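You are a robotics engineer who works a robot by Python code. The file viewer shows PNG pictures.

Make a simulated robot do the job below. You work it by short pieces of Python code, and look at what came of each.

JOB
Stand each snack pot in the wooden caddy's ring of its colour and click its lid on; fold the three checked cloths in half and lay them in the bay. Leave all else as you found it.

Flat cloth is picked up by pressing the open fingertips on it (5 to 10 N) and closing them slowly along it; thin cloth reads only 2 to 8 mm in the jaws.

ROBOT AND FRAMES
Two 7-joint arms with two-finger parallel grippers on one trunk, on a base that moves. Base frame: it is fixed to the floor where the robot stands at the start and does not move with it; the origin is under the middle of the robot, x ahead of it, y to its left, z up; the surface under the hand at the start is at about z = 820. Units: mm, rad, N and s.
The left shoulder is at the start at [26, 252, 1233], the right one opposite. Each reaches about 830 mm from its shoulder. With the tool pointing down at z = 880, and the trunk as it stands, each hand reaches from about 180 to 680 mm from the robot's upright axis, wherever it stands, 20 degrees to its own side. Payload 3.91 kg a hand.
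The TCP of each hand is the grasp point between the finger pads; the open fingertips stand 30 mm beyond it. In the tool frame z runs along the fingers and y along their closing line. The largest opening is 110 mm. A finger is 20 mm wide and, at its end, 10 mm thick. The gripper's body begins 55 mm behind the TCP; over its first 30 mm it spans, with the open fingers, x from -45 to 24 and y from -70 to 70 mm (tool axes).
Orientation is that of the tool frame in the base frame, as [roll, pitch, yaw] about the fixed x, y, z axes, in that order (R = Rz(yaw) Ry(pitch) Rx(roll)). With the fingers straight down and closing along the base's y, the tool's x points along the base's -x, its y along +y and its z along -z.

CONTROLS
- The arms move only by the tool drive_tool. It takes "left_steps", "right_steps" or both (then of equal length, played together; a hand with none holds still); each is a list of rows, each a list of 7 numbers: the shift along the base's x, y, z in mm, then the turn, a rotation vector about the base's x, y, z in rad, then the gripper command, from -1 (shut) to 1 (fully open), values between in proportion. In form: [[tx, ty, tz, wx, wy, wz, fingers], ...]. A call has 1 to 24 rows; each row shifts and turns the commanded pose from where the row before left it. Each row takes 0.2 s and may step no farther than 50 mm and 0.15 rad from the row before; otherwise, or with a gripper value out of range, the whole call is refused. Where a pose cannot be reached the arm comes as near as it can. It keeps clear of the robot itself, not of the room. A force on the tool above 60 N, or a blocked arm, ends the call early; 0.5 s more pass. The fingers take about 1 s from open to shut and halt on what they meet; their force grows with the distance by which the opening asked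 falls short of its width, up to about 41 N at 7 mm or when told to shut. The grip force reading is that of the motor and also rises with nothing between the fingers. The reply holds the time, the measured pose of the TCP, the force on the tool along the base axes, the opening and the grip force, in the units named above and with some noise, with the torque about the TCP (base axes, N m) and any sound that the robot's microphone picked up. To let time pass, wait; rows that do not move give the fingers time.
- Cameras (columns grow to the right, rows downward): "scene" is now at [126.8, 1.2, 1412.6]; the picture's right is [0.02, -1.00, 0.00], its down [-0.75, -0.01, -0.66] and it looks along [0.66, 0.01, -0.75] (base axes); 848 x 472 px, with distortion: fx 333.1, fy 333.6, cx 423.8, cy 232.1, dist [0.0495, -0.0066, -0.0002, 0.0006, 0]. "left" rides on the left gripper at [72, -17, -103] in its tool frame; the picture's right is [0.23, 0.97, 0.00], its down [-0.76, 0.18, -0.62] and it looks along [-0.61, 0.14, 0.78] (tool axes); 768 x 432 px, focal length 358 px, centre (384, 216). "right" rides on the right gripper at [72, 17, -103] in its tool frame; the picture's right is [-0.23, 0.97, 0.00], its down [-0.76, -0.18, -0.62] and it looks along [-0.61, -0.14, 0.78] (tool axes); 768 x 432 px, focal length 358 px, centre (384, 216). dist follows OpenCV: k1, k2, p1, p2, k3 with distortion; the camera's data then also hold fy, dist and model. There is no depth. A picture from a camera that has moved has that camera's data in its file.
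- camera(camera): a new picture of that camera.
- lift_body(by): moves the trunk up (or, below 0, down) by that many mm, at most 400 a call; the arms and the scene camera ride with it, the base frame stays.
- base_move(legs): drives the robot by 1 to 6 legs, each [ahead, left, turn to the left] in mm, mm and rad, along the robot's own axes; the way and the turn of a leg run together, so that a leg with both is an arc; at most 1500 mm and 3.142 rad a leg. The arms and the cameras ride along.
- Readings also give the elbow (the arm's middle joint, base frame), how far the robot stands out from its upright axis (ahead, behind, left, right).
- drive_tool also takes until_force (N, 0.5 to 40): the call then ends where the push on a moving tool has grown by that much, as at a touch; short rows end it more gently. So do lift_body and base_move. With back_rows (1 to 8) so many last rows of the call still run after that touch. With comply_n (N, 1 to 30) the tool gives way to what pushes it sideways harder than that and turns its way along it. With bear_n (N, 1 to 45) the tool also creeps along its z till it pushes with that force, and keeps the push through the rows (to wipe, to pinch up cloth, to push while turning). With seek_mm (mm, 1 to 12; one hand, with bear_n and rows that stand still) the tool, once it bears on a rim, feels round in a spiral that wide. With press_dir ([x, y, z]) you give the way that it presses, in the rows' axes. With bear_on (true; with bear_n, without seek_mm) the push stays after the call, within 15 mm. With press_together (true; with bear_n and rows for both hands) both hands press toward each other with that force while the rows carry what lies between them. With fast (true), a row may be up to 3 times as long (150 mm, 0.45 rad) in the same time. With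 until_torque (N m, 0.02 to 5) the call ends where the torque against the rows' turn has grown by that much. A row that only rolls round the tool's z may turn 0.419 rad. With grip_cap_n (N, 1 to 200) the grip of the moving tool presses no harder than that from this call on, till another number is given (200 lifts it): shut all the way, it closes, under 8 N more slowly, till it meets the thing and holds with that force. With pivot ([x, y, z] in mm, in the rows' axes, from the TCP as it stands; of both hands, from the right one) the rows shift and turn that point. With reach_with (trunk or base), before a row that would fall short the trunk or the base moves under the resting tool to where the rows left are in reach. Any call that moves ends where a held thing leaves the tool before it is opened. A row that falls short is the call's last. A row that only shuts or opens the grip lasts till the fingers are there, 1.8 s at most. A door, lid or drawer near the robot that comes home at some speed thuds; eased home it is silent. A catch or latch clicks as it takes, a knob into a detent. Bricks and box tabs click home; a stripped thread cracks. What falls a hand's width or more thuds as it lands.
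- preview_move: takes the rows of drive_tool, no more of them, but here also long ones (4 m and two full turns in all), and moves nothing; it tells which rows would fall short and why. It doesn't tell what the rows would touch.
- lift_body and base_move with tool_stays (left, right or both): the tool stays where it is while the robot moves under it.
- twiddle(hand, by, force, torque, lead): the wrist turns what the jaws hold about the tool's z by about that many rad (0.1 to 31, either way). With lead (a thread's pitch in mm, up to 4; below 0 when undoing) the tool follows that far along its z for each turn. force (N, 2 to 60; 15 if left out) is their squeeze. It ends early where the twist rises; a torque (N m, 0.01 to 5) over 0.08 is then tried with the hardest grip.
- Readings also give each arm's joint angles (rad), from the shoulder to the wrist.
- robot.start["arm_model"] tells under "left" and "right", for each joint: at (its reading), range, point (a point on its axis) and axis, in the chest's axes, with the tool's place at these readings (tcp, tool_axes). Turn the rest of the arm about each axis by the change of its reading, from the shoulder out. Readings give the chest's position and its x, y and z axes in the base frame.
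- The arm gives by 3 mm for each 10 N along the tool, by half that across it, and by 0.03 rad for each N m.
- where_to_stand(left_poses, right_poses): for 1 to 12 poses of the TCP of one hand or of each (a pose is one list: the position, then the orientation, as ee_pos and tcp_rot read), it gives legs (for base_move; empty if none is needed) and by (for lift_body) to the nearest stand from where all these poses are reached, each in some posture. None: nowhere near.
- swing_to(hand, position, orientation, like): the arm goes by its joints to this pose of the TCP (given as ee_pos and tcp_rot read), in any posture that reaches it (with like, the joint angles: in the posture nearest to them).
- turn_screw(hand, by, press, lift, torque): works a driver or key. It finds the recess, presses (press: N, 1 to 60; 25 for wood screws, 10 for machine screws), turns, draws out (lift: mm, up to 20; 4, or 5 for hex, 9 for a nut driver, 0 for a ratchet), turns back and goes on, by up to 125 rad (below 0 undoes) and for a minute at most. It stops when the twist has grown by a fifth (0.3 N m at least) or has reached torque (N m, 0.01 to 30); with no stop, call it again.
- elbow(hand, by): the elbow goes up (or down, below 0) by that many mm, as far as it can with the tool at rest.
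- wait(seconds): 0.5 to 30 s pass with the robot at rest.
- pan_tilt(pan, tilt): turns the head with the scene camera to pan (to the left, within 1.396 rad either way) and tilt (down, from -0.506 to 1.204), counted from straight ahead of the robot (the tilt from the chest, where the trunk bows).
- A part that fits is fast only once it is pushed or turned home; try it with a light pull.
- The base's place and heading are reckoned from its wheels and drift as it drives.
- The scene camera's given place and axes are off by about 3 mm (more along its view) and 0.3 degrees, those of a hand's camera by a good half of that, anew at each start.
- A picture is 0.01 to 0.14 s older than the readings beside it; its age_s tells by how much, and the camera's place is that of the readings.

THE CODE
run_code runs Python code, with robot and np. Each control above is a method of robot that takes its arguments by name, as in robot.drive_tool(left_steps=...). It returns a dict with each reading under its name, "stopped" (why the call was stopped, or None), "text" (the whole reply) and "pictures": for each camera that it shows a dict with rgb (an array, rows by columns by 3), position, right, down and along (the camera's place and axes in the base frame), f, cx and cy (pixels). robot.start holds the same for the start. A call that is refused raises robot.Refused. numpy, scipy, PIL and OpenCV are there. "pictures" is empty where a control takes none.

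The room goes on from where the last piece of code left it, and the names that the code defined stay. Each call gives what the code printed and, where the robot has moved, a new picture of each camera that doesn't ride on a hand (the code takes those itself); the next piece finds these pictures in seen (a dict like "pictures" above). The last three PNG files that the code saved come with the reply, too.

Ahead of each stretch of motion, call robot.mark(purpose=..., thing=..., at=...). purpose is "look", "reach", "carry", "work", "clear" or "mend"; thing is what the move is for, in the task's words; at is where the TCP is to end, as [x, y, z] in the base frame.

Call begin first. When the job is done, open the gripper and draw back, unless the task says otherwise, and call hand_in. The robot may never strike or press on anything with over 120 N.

Request:
begin()

```text
The code runs in /workdir/runs/start0.
time_s: 0.0
left_ee_pos: [285.4, 95.9, 1090.0]
left_tcp_rot: [3.135, 0.002, -3.138]
left_ft_force: [0.0, 0.0, 0.0]
left_ft_torque: [0.0, 0.0, 0.0]
left_finger_gap: 110.0
left_grasp_force: 0.1
left_joint angles: [2.955, 0.058, -2.487, 2.339, -0.592, 0.569, -2.026]
left_elbow: [187.1, 252.9, 1526.0]
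right_ee_pos: [326.0, -163.4, 1069.5]
right_tcp_rot: [3.136, 0.005, -3.138]
right_ft_force: [0.0, 0.0, 0.0]
right_ft_torque: [0.0, 0.0, 0.0]
right_finger_gap: 110.0
right_grasp_force: 0.1
right_joint angles: [1.751, 0.792, -1.407, 2.316, -1.527, 1.682, -1.621]
right_elbow: [280.9, -468.1, 1222.1]
trunk travel left (down, up): [-486.0, 28.0]
robot x, y, heading: [2.3, 2.3, 0.006]
stands out: [380.0, 280.0, 330.0, 540.0]
chest position: [7.1, 0.1, 1237.8]
chest axes: [[0.9707, 0.0, -0.2401], [0.0, 1.0, 0.0], [0.2401, 0.0, 0.9707]]
head pan, tilt: [0.016, 0.845]
at 0 s; pictures: scene
```

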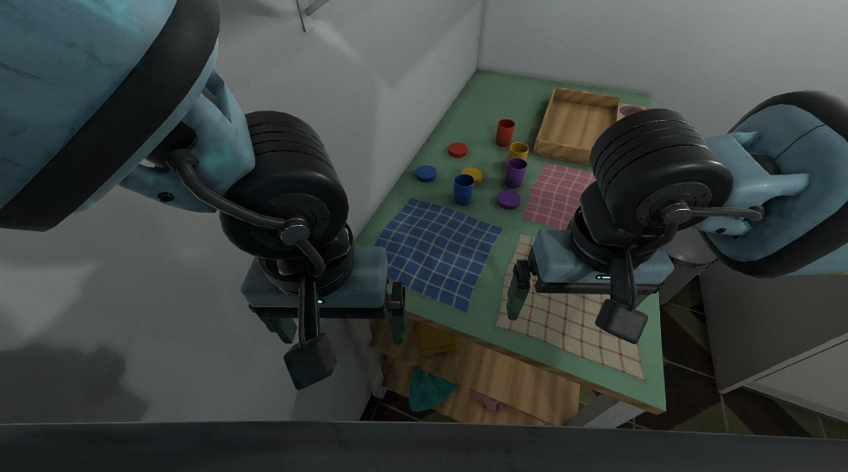

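```python
import numpy as np, cv2
from PIL import Image
print(robot.start.keys())
print(robot.start['arm_model'])
def save(p,name,scale=1,crop=None):
    im=p['rgb']
    if crop: im=im[crop[1]:crop[3],crop[0]:crop[2]]
    im=cv2.resize(im,None,fx=scale,fy=scale,interpolation=cv2.INTER_CUBIC)
    Image.fromarray(im).save(name)
r=robot.camera(camera='scene'); S0=r['pictures']['scene']
print({k:v for k,v in S0.items() if k!='rgb'})
L0=robot.camera(camera='left')['pictures']['left']
R0=robot.camera(camera='right')['pictures']['right']
print({k:v for k,v in L0.items() if k!='rgb'})
save(S0,'s.png',3,(340,40,760,440)); save(L0,'l.png',2); save(R0,'r.png',2)
print(r['text'])
```

```text
dict_keys(['stopped', 'text', 'time_s', 'left_ee_pos', 'left_tcp_rot', 'left_ft_force', 'left_ft_torque', 'left_finger_gap', 'left_grasp_force', 'left_joint angles', 'left_elbow', 'right_ee_pos', 'right_tcp_rot', 'right_ft_force', 'right_ft_torque', 'right_finger_gap', 'right_grasp_force', 'right_joint angles', 'right_elbow', 'trunk travel left (down, up)', 'robot x, y, heading', 'stands out', 'chest position', 'chest axes', 'head pan, tilt', 'pictures', 'arm_model'])
{'left': {'at': [2.95502, 0.05725, -2.48709, 2.33874, -0.59202, 0.5688, -2.0272], 'range': [[-1.15192, 2.96706], [-0.40143, 2.56563], [-2.56563, 2.56563], [0.03491, 2.51327], [-2.86234, 2.86234], [-2.00713, 2.00713], [-3.00197, 3.00197]], 'point': [[20.0, 182.0, 0.0], [20.0, 252.0, 0.0], [38.5, 257.7, 97.9], [105.2, 252.8, 323.1], [168.5, 194.5, 266.9], [259.8, 94.9, 107.6], [273.1, 95.2, 54.2]], 'axis': [[0.0, -1.0, 0.0], [-0.9826, 0.0, 0.1855], [-0.1852, -0.0572, -0.981], [0.5898, 0.7921, -0.1575], [-0.4368, 0.4769, 0.7627], [0.8685, 0.4446, 0.2193], [-0.2417, -0.0066, 0.9703]], 'slides': [False, False, False, False, False, False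, False], 'tcp': [305.7, 96.1, -76.8], 'tool_axes': [[-0.9703, -0.0044, -0.2417], [-0.0058, 1.0, 0.0054], [0.2417, 0.0066, -0.9703]]}, 'right': {'at': [1.75057, 0.79151, -1.40708, 2.31658, -1.52681, 1.6818, -1.62124], 'range': [[-1.15192, 2.96706], [-0.40143, 2.56563], [-2.56563, 2.56563], [0.03491, 2.51327], [-2.86234, 2.86234], [-2.00713, 2.00713], [-3.00197, 3.00197]], 'point': [[20.0, -182.0, 0.0], [20.0, -252.0, 0.0], [89.0, -323.0, 12.5], [270.0, -468.0, 50.4], [300.3, -372.0, 71.2], [303.8, -164.8, 97.3], [317.2, -164.4, 43.9]], 'axis': [[0.0, -1.0, 0.0], [0.1787, 0.0, -0.9839], [0.6914, -0.7114, 0.1256], [-0.2904, -0.1145, 0.95], [0.0167, 0.9921, 0.1247], [-0.9686, 0.0469, -0.2441], [0.2447, 0.006, -0.9696]], 'slides': [False, False, False, False, False, False, False], 'tcp': [350.3, -163.6, -87.0], 'tool_axes': [[-0.9696, -0.0035, -0.2447], [-0.0049, 1.0, 0.005], [0.2447, 0.006, -0.9696]]}}
{'position': array([1.2680e+02, 1.2000e+00, 1.4126e+03]), 'right': array([ 0.0152, -0.9999,  0.    ]), 'down': array([-0.7476, -0.0113, -0.6641]), 'along': array([ 0.664 ,  0.0101, -0.7477]), 'f': 333.1, 'cx': 423.8, 'cy': 232.1, 'fy': 333.6, 'dist': array([ 0.0495, -0.0066, -0.0002,  0.0006,  0.    ]), 'model': 'radial', 'age_s': 0.036}
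{'position': array([ 212. ,   78.2, 1192.4]), 'right': array([-0.2311,  0.9729,  0.0077]), 'down': array([0.7603, 0.1757, 0.6253]), 'along': array([ 0.607 ,  0.1503, -0.7803]), 'f': 358.2, 'cx': 384.0, 'cy': 216.0, 'age_s': 0.02}
taken
at 0 s; pictures: s.png, l.png, r.png
```

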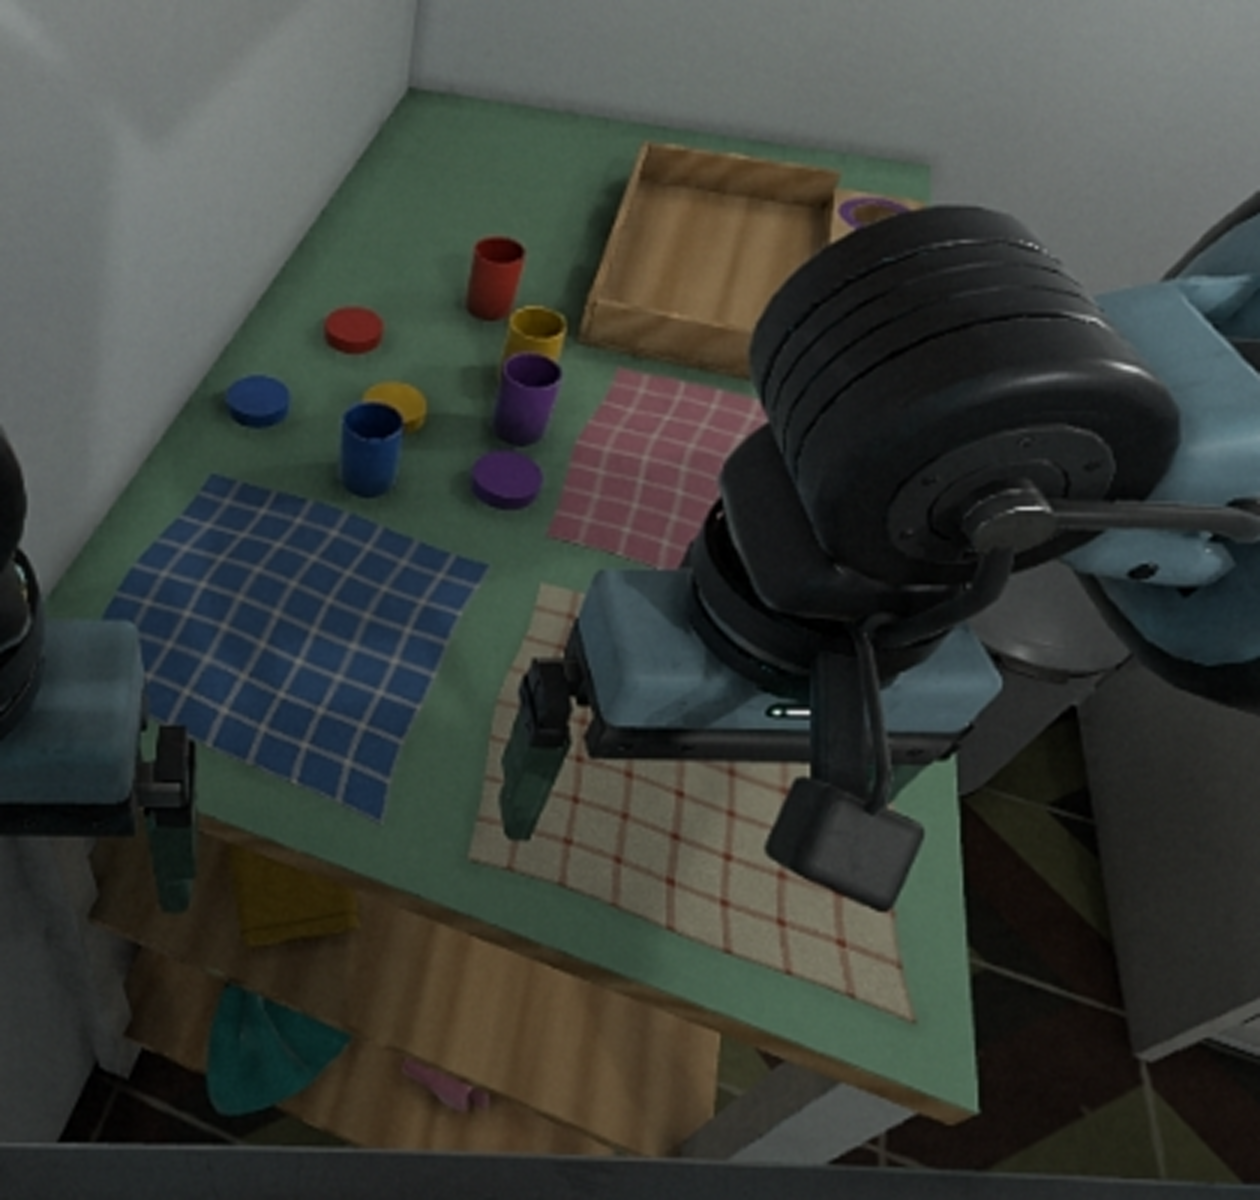

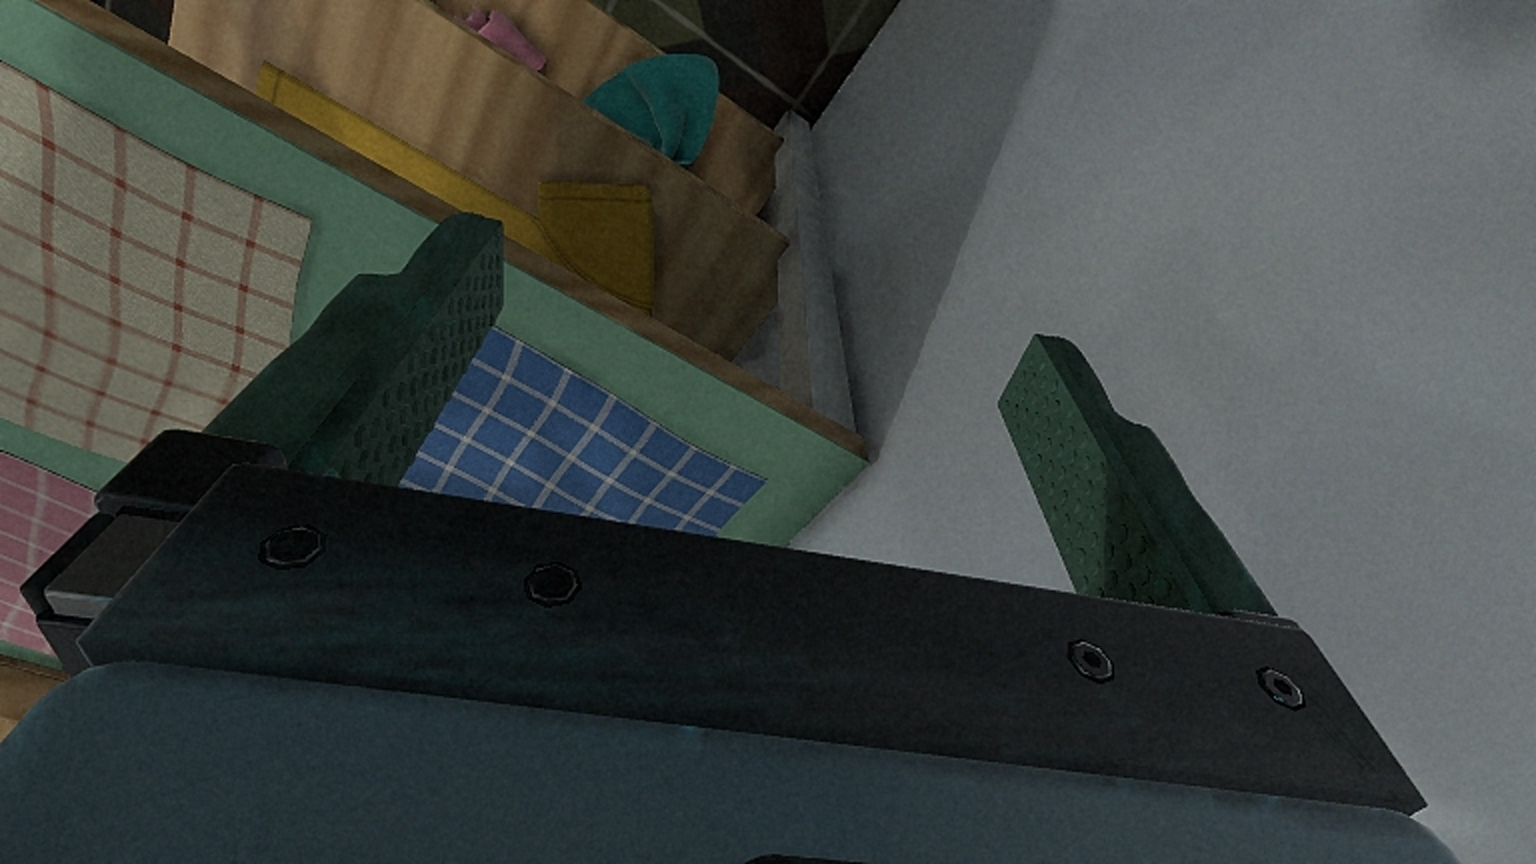

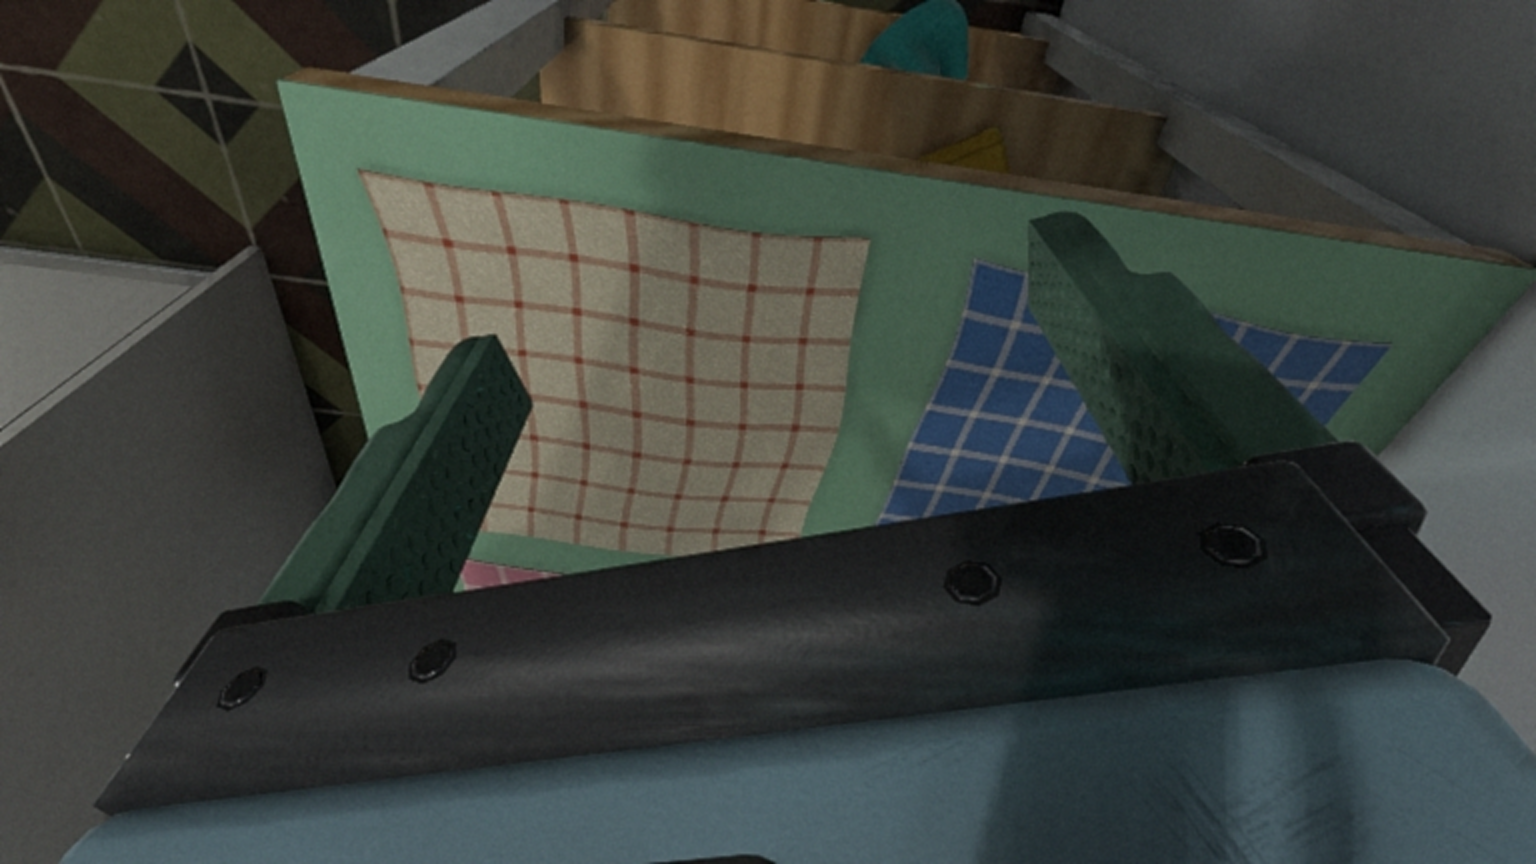

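```python
from scipy.spatial.transform import Rotation as Rot
np.set_printoptions(precision=1,suppress=True)
def ray(p,u,v):
    f=p['f']; fy=p.get('fy',f)
    if 'dist' in p and p['dist'] is not None:
        K=np.array([[f,0,p['cx']],[0,fy,p['cy']],[0,0,1.]])
        x,y=cv2.undistortPoints(np.array([[[u,v]]],float),K,np.array(p['dist'],float))[0,0]
    else: x,y=(u-p['cx'])/f,(v-p['cy'])/fy
    d=np.array(p['along'])+x*np.array(p['right'])+y*np.array(p['down'])
    return np.array(p['position'],float),d/np.linalg.norm(d)
def onz(p,u,v,z):
    o,d=ray(p,u,v); return o+d*(z-o[2])/d[2]
def proj(p,P):
    P=np.atleast_2d(np.array(P,float))-np.array(p['position'])
    X=P@np.array(p['right']);Y=P@np.array(p['down']);Z=P@np.array(p['along'])
    x=X/Z;y=Y/Z
    if 'dist' in p and p['dist'] is not None:
        k1,k2,p1,p2,k3=p['dist']; r2=x*x+y*y; c=1+k1*r2+k2*r2**2+k3*r2**3
        x,y=x*c+2*p1*x*y+p2*(r2+2*x*x), y*c+p1*(r2+2*y*y)+2*p2*x*y
    return np.stack([p['cx']+p['f']*x,p['cy']+p.get('fy',p['f'])*y],-1)
def tri(obs):
    A=np.zeros((3,3));b=np.zeros(3)
    rs=[ray(*o) for o in obs]
    for o,d in rs:
        M=np.eye(3)-np.outer(d,d);A+=M;b+=M@o
    P=np.linalg.solve(A,b)
    return P,[round(float(np.linalg.norm(np.cross(P-o,d))),1) for o,d in rs]
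def s3(x,y): return (340+(x+.5)/3-.5,40+(y+.5)/3-.5)
def h2(x,y): return ((x+.5)/2-.5,(y+.5)/2-.5)
print('table NR',tri([(S0,*s3(977,1110)),(R0,*h2(279,82))]))
print('cream NR',tri([(S0,*s3(915,1021)),(R0,*h2(359,170))]))
print('cream NL',tri([(S0,*s3(469,859)),(R0,*h2(871,239)),(L0,*h2(312,217))]))
print('blue NR',tri([(S0,*s3(381,819)),(R0,*h2(976,261)),(L0,*h2(499,326))]))
print('blue NL',tri([(R0,*h2(1391,343)),(L0,*h2(768,479))]))
print('table NL',tri([(R0,*h2(1533,266)),(L0,*h2(868,461))]))
for n,(x,y) in dict(tFL=(410,88),tFR=(931,163),tNR=(977,1110),blueFL=(212,476),blueFR=(489,565),blueNR=(381,819),creamFL=(541,584),creamNL=(469,859),creamNR=(915,1021),pinkFL=(619,369),pinkNL=(548,536),cadNL=(581,340),redlid=(354,335),bluelid=(258,407),yellid=(395,413),purlid=(507,485),redpot=(490,305),bluepot=(368,478),purpot=(520,428)).items():
    print(n,onz(S0,*s3(x,y),820))
def topview(p,z,x0,x1,y0,y1,s=1.0):
    # image up = +x, left=+y
    xs=np.arange(x1,x0,-1/s);ys=np.arange(y1,y0,-1/s)
    X,Y=np.meshgrid(xs,ys,indexing='ij')
    uv=proj(p,np.stack([X.ravel(),Y.ravel(),np.full(X.size,z)],-1)).reshape(*X.shape,2).astype(np.float32)
    return cv2.remap(p['rgb'],uv[...,0],uv[...,1],cv2.INTER_CUBIC)
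Image.fromarray(topview(S0,820,150,1600,-900,400,0.8)).save('t.png')
```

```text
table NR (array([ 280.3, -367.6,  835.2]), [0.2, 0.2])
cream NR (array([ 320.2, -350.6,  843.2]), [0.2, 0.2])
cream NL (array([ 420. , -128.8,  811.7]), [4.2, 2.2, 2.8])
blue NR (array([487.2, -62.9, 752.1]), [24.7, 9.0, 25.3])
blue NL (array([550. , 160.9, 814.7]), [2.1, 2.1])
table NL (array([518.5, 226.1, 811.3]), [0.7, 0.7])
tFL [1552.1 -193.1  820. ]
tFR [1329.5 -794.9  820. ]
tNR [ 284.4 -377.5  820. ]
blueFL [770.3  46.2 820. ]
blueFR [ 669.1 -179.7  820. ]
blueNR [444.2 -77.7 820. ]
creamFL [ 649.5 -217.4  820. ]
creamNL [ 417.6 -131.1  820. ]
creamNR [ 328.1 -365.2  820. ]
pinkFL [ 926.1 -339.4  820. ]
pinkNL [ 701.9 -232.2  820. ]
cadNL [ 973.  -312.6  820. ]
redlid [980. -88. 820.]
bluelid [865.2   7.2 820. ]
yellid [ 858.2 -119.7  820. ]
purlid [ 762.4 -208.1  820. ]
redpot [1033.7 -231.3  820. ]
bluepot [769.7 -89.4 820. ]
purpot [ 838.  -231.2  820. ]
at 0 s; pictures: t.png
```

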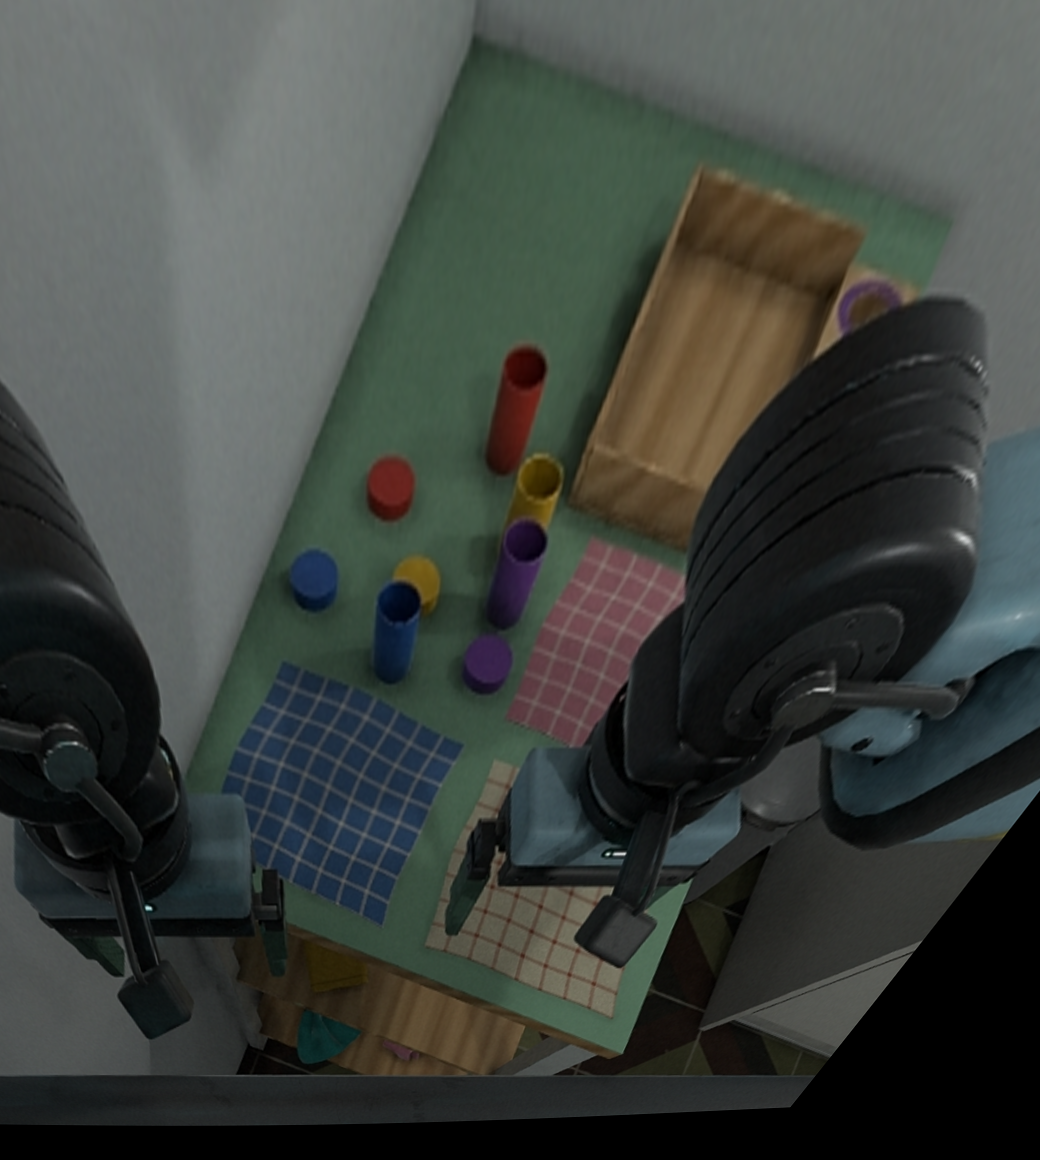

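```python
robot.mark(purpose='look',thing='wooden caddy and the floor beside the table',at=[326,-163,1069])
r=robot.pan_tilt(pan=-1.0,tilt=0.85)
print(r['text'])
S1=robot.camera(camera='scene')['pictures']['scene']
save(S1,'s.png',2)
```

```text
time_s: 1.7
left_ee_pos: [285.4, 95.9, 1090.0]
left_tcp_rot: [3.135, 0.002, -3.138]
left_ft_force: [0.1, 0.0, 0.0]
left_ft_torque: [0.0, 0.01, 0.0]
left_finger_gap: 110.0
left_grasp_force: 0.1
left_joint angles: [2.955, 0.058, -2.487, 2.339, -0.592, 0.569, -2.028]
left_elbow: [187.1, 252.9, 1526.0]
right_ee_pos: [326.0, -163.4, 1069.5]
right_tcp_rot: [3.136, 0.005, -3.138]
right_ft_force: [-0.1, 0.1, -0.3]
right_ft_torque: [0.0, -0.01, 0.01]
right_finger_gap: 110.0
right_grasp_force: 0.1
right_joint angles: [1.751, 0.792, -1.407, 2.316, -1.527, 1.682, -1.621]
right_elbow: [280.9, -468.1, 1222.1]
trunk travel left (down, up): [-486.0, 28.0]
robot x, y, heading: [2.3, 2.3, 0.006]
stands out: [380.0, 280.0, 330.0, 540.0]
chest position: [7.1, 0.1, 1237.8]
chest axes: [[0.9707, 0.0, -0.2401], [0.0, 1.0, 0.0], [0.2401, 0.0, 0.9707]]
head pan, tilt: [-1.0, 0.85]
at 2 s; pictures: scene, s.png
```

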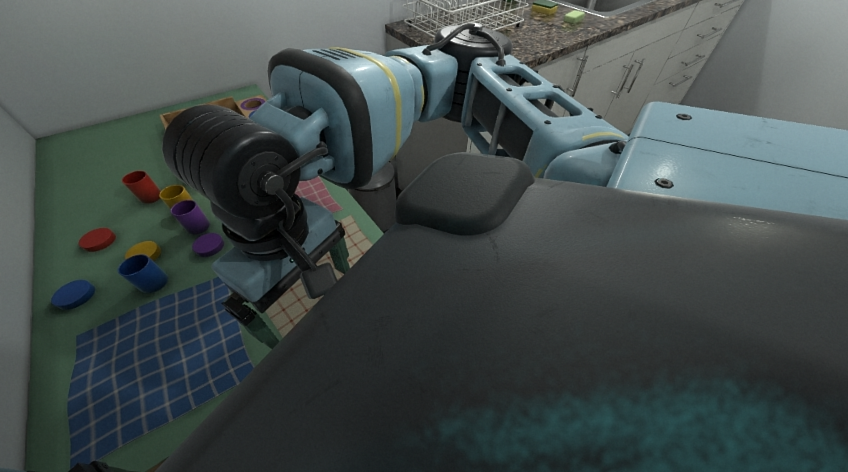

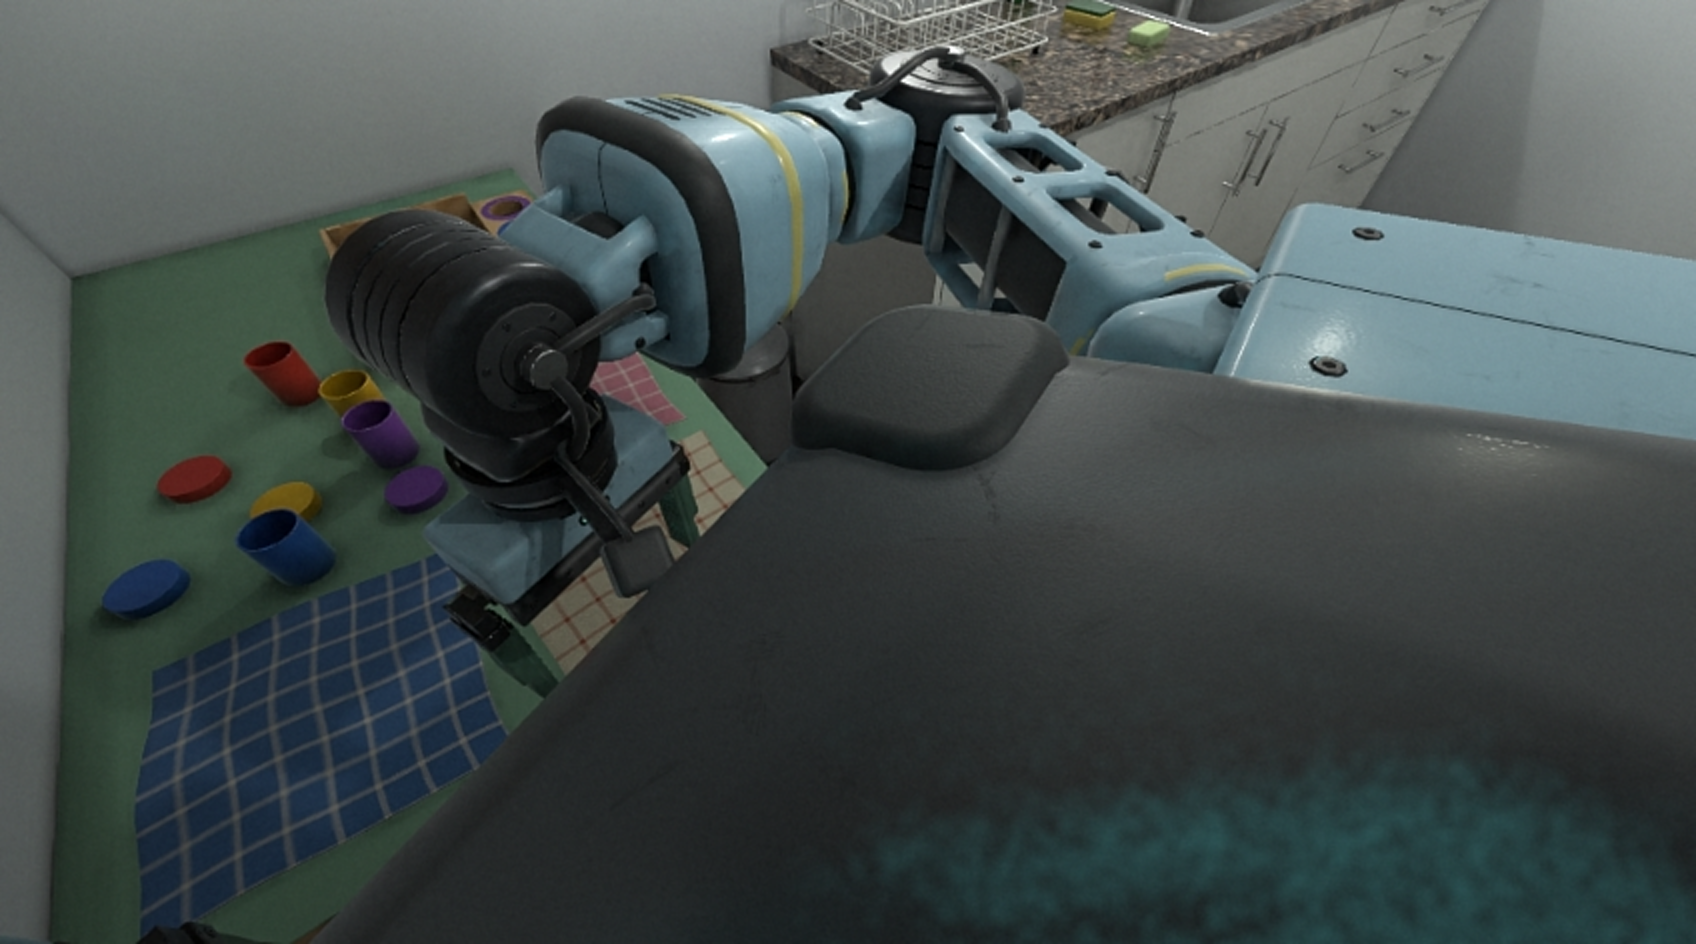

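```python
TH=np.radians(-21.7); eu=np.array([np.cos(TH),np.sin(TH),0]); ev=np.array([-np.sin(TH),np.cos(TH),0]); TO=np.array([284.4,-377.5,0])
def toT(P): P=np.array(P,float)-TO; return np.array([P@eu,P@ev,P[2]])
def frT(u,v,z): return TO+u*eu+v*ev+np.array([0,0,z])
def topT(p,z,u0,u1,v0,v1,s=1.0,grid=100):
    us=np.arange(u1,u0,-1/s);vs=np.arange(v1,v0,-1/s)
    U,V=np.meshgrid(us,vs,indexing='ij')
    P=TO+U.ravel()[:,None]*eu+V.ravel()[:,None]*ev+np.array([0,0,z])
    uv=proj(p,P).astype(np.float32)
    d=(P-p['position']); zz=d@p['along']; bad=zz<0.4*np.linalg.norm(d,axis=1); uv[bad]=-10
    uv=uv.reshape(*U.shape,2)
    im=cv2.remap(p['rgb'],uv[...,0],uv[...,1],cv2.INTER_CUBIC)
    im=np.clip(255*(im/255.)**0.7,0,255).astype(np.uint8)
    if grid:
        for u in np.arange(np.ceil(u0/grid)*grid,u1,grid):
            y=int((u1-u)*s); cv2.line(im,(0,y),(12,y),(255,255,0),1); cv2.putText(im,str(int(u)),(14,y+4),0,0.4,(255,255,0))
            for v in np.arange(np.ceil(v0/grid)*grid,v1,grid): cv2.circle(im,(int((v1-v)*s),y),1,(255,255,0),-1)
        for v in np.arange(np.ceil(v0/grid)*grid,v1,grid):
            x=int((v1-v)*s); cv2.putText(im,str(int(v)),(x-12,14),0,0.4,(255,255,0))
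    return im
print('robot',toT([0,0,0]))
for z in (0,100): print('cab corner',z,toT(onz(S0,*s3(1142,1060),z)))
print('cab corner tri',[toT(tri([(S0,*s3(1142,1060)),(R0,*h2(254,247))])[0])],tri([(S0,*s3(1142,1060)),(R0,*h2(254,247))])[1])
for n,xy in dict(c1=(772,48),c2=(1065,125),c3=(1400,2)).items(): print(n,toT(onz(S1,*h2(*xy),900)))
print('wall right', toT(onz(S1,*h2(1365,203),0)))
print('tab',[toT(onz(S1,*h2(*xy),820)) for xy in [(72,277),(513,171),(765,465),(50,940)]])
Image.fromarray(topT(S0,0,-600,1400,-1400,900,0.5,200)).save('t.png')
Image.fromarray(topT(S0,820,-200,1300,-500,900,0.8)).save('t2.png')
Image.fromarray(topT(S1,900,-600,1400,-2400,900,0.4,200)).save('t3.png')
```

```text
robot [-403.8  245.6    0. ]
cab corner 0 [ 545.1 -598.8    0. ]
cab corner 100 [ 486.2 -535.6  100. ]
cab corner tri [array([ 571.6, -628. ,  -54. ])] [5.5, 5.5]
c1 [1149.1 -613.   900. ]
c2 [ 503.1 -833.6  900. ]
c3 [  488.8 -1933.3   900. ]
wall right [  638.6 -3058.5     0. ]
tab [array([1090.9,  629.1,  820. ]), array([1086.5,   -1.1,  820. ]), array([184.6,  -5.3, 820. ]), array([ 93.8, 627. , 820. ])]
at 2 s; pictures: t.png, t2.png, t3.png
```

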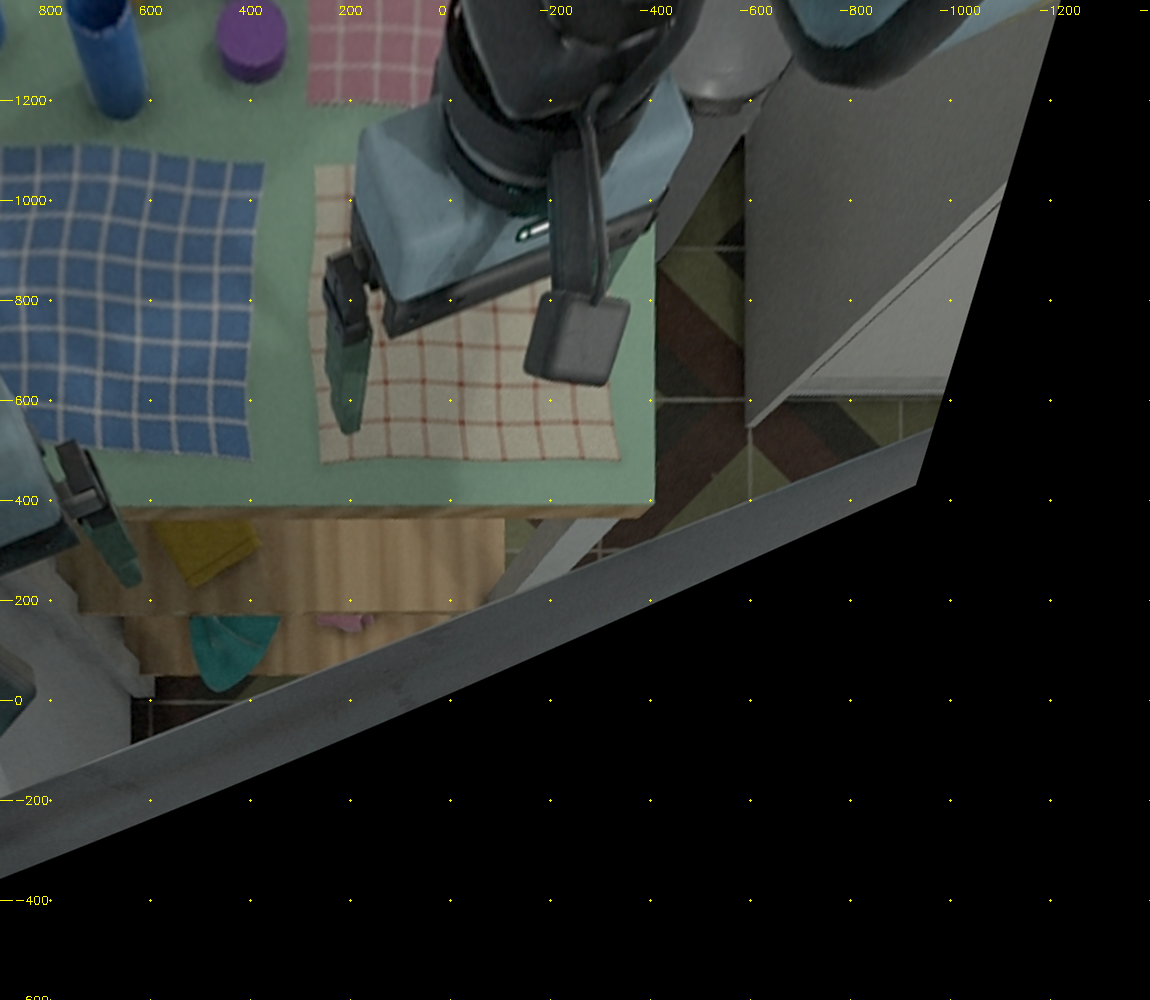

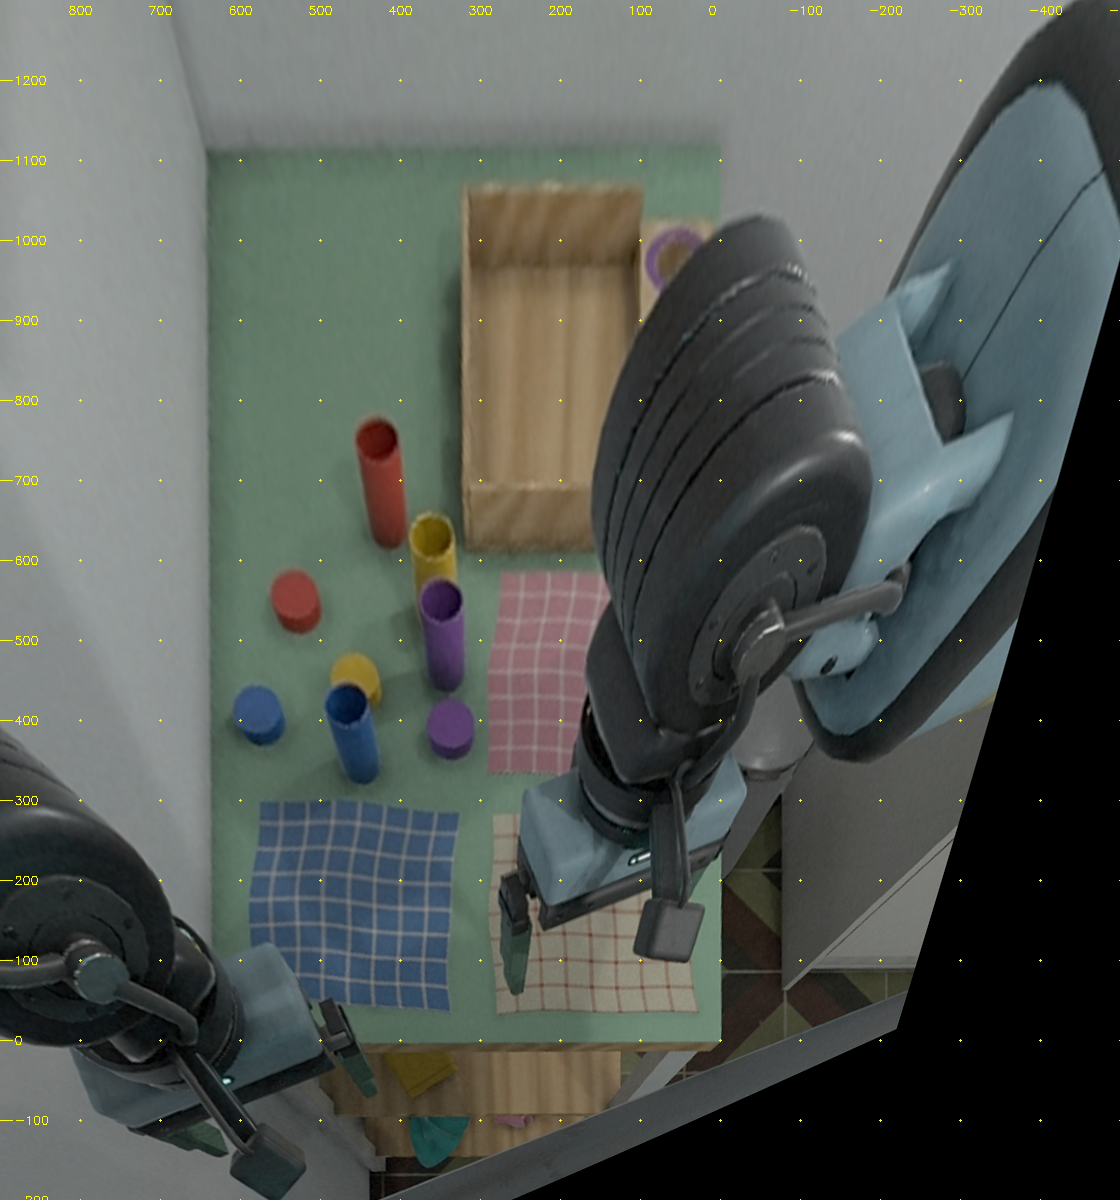

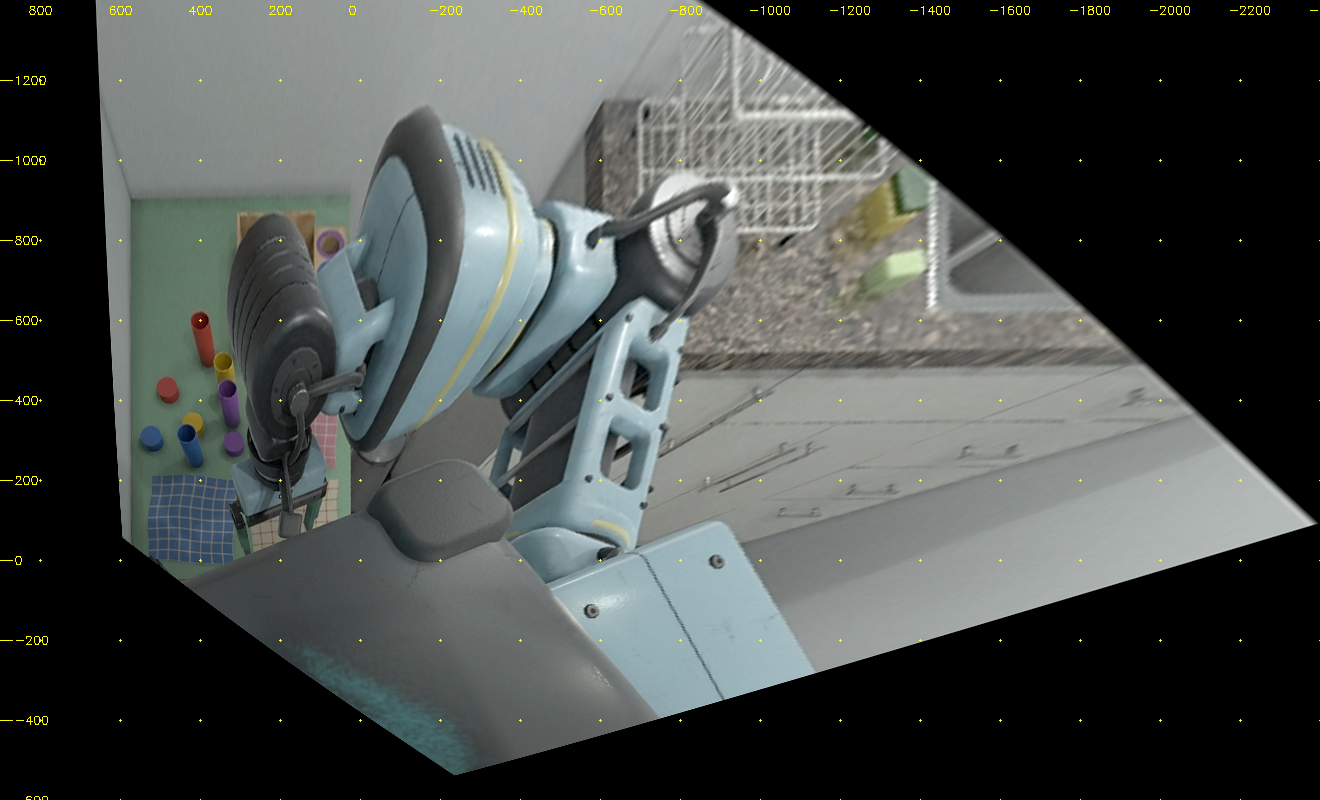

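```python
dn=[np.pi,0,np.pi]
for x in (600,700,750,800,850,900,1000,1100):
    r=robot.where_to_stand(right_poses=[[x,-250,860]+dn])
    print(x,r['text'].replace('\n',' | '))
for x in (700,800,900):
    r=robot.preview_move(right_steps=[[x-326,-87,860-1069,0,0,0,1]])
    print(x,r['text'].replace('\n',' | '))
```

```text
600 legs: [[75.0, 0.0, 0.0]] | by: -100.0
700 legs: [[225.0, 0.0, 0.0]] | by: 0.0
750 legs: [[150.0, 0.0, 0.0]] | by: -300.0
800 legs: [[150.0, 0.0, 0.0], [0.0, 0.0, 0.262]] | by: -300.0
850 legs: [[150.0, 0.0, 0.0], [0.0, 0.0, 1.047]] | by: -100.0
900 legs: [[150.0, 0.0, 0.0], [0.0, 0.0, 1.047]] | by: -200.0
1000 legs: [[600.0, -600.0, 0.0], [0.0, 0.0, 1.047]] | by: 0.0
1100 legs: [[600.0, -675.0, 0.0], [0.0, 0.0, 1.571]] | by: 0.0
700 right hand would fall short: row 1 (row 1: joint 7 at its end (1 is at the shoulder); short by 57.0 mm and 0.0 rad; the last pose is in reach with the trunk moved by -100.0 mm; with reach_with the robot looks for a place from which the rows are in reach)
800 right hand would fall short: row 1 (row 1: joint 7 at its end (1 is at the shoulder); short by 157.0 mm and 0.0 rad; no clear posture reaches the last pose from here; it does with the base 200.0 mm ahead and 0.0 to the left and the trunk moved by -150.0; with reach_with the robot looks for a place from which the rows are in reach)
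900 right hand would fall short: row 1 (row 1: joint 7 at its end (1 is at the shoulder); short by 256.0 mm and 0.0 rad; no clear posture reaches the last pose from here; it does with the base 300.0 mm ahead and 0.0 to the left and the trunk moved by -150.0; with reach_with the robot looks for a place from which the rows are in reach)
at 2 s; pictures: scene
```

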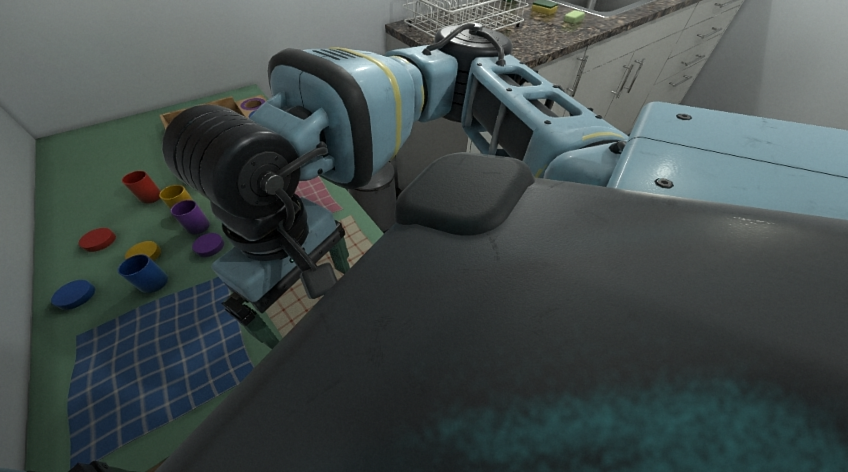

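```python
def tT(obs): P,e=tri(obs); return toT(P),e
print('upper shelf L',tT([(L0,*h2(790,243)),(R0,*h2(1166,117)),(S0,*s3(90,918))]))
print('lower shelf L',tT([(L0,*h2(783,140)),(R0,*h2(1048,40)),(S0,*s3(125,1037))]))
print('upper R', toT(onz(R0,*h2(566,17),450)),toT(onz(S0,*s3(718,1060),450)))
def poseT(u,v,z,yawT):
    return list(frT(u,v,z))+[np.pi,0,np.pi+TH+np.radians(yawT)]
def standT(r,x0=(2.3,2.3,0.006)):
    x,y,h=x0
    if r.get('legs') is None: return None
    for a,l,t in r['legs']:
        x+=a*np.cos(h)-l*np.sin(h); y+=a*np.sin(h)+l*np.cos(h); h+=t
    return toT([x,y,0])[:2],round(np.degrees(h-TH)),r['by']
for nm,P in dict(ringfar=[poseT(930,75,900,0)],ringfar90=[poseT(930,75,900,90)],bluelid=[poseT(395,573,850,90)],both=[poseT(930,75,900,45),poseT(395,573,850,90)],farcorner=[poseT(1000,550,850,90)],farcorner2=[poseT(1050,300,850,90)],far3=[poseT(800,550,850,90)]).items():
    r=robot.where_to_stand(right_poses=P); print(nm,'R',r['text'].replace('\n',' | '),standT(r))
    r=robot.where_to_stand(left_poses=P); print(nm,'L',r['text'].replace('\n',' | '),standT(r))
```

```text
upper shelf L (array([ 11.7, 594.3, 483.3]), [8.5, 1.7, 9.1])
lower shelf L (array([  9.8, 592.6, 142.1]), [9.6, 1.0, 10.2])
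upper R [ 19.9  48.6 450. ] [132.4  19.7 450. ]
ringfar R legs: [[600.0, -675.0, 0.0], [0.0, 0.0, 0.524]] | by: 0.0 (array([ 406.9, -151.9]), 52, 0.0)
ringfar L legs: [[600.0, -750.0, 0.0], [0.0, 0.0, -0.262]] | by: -100.0 (array([ 435.1, -221.4]), 7, -100.0)
ringfar90 R legs: [[600.0, -675.0, 0.0], [0.0, 0.0, 0.524]] | by: 0.0 (array([ 406.9, -151.9]), 52, 0.0)
ringfar90 L legs: [[600.0, -750.0, 0.0], [0.0, 0.0, -0.262]] | by: -100.0 (array([ 435.1, -221.4]), 7, -100.0)
bluelid R legs: [[150.0, 0.0, 0.0], [0.0, 0.0, 1.047]] | by: -100.0 (array([-263.5,  304.9]), 82, -100.0)
bluelid L legs: [[225.0, 0.0, 0.0], [0.0, 0.0, -0.524]] | by: -300.0 (array([-194.,  333.]), -8, -300.0)
both R legs: [[525.0, -675.0, 0.0], [0.0, 0.0, 1.571]] | by: -200.0 (array([ 337.4, -180. ]), 112, -200.0)
both L legs: [[600.0, -750.0, 0.0]] | by: -200.0 (array([ 435.1, -221.4]), 22, -200.0)
farcorner R legs: None | by: None None
farcorner L legs: None | by: None None
farcorner2 R legs: [[675.0, -675.0, 0.0], [0.0, 0.0, 1.047]] | by: -100.0 (array([ 476.5, -123.7]), 82, -100.0)
farcorner2 L legs: [[600.0, -750.0, 0.0], [0.0, 0.0, -0.524]] | by: -300.0 (array([ 435.1, -221.4]), -8, -300.0)
far3 R legs: [[600.0, -675.0, 0.0], [0.0, 0.0, 1.571]] | by: -100.0 (array([ 406.9, -151.9]), 112, -100.0)
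far3 L legs: [[600.0, -750.0, 0.0], [0.0, 0.0, -0.262]] | by: -200.0 (array([ 435.1, -221.4]), 7, -200.0)
at 2 s; pictures: scene
```

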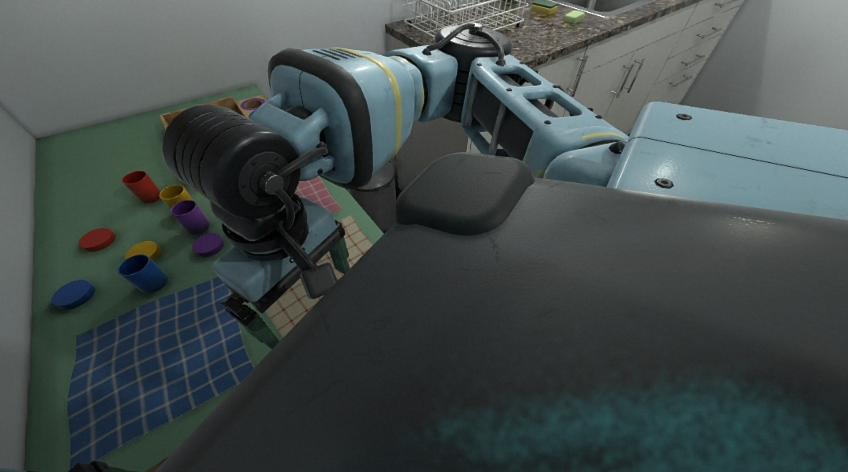

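```python
Image.fromarray(topT(R0,0,-800,1400,-1600,900,0.45,200)).save('t.png')
Image.fromarray(topT(S1,0,-800,1400,-1600,900,0.45,200)).save('t2.png')
save(S0,'s.png',5,(620,180,848,440))
for uv in [(-400,-900),(0,-1000),(-900,-500),(200,-1300),(-1200,-900)]:
    r=robot.where_to_stand(right_poses=[poseT(*uv,1100,-90)]); print(uv,standT(r))
```

```text
(-400, -900) (array([-372.7, -224.8]), 22, 0.0)
(0, -1000) (array([-177.3, -307.6]), 22, 0.0)
(-900, -500) (array([-485.3,   53.2]), -8, 0.0)
(200, -1300) (array([ -64.8, -585.6]), 22, 0.0)
(-1200, -900) (array([-774.9, -630.4]), 7, 0.0)
at 2 s; pictures: scene, t.png, t2.png, s.png
```

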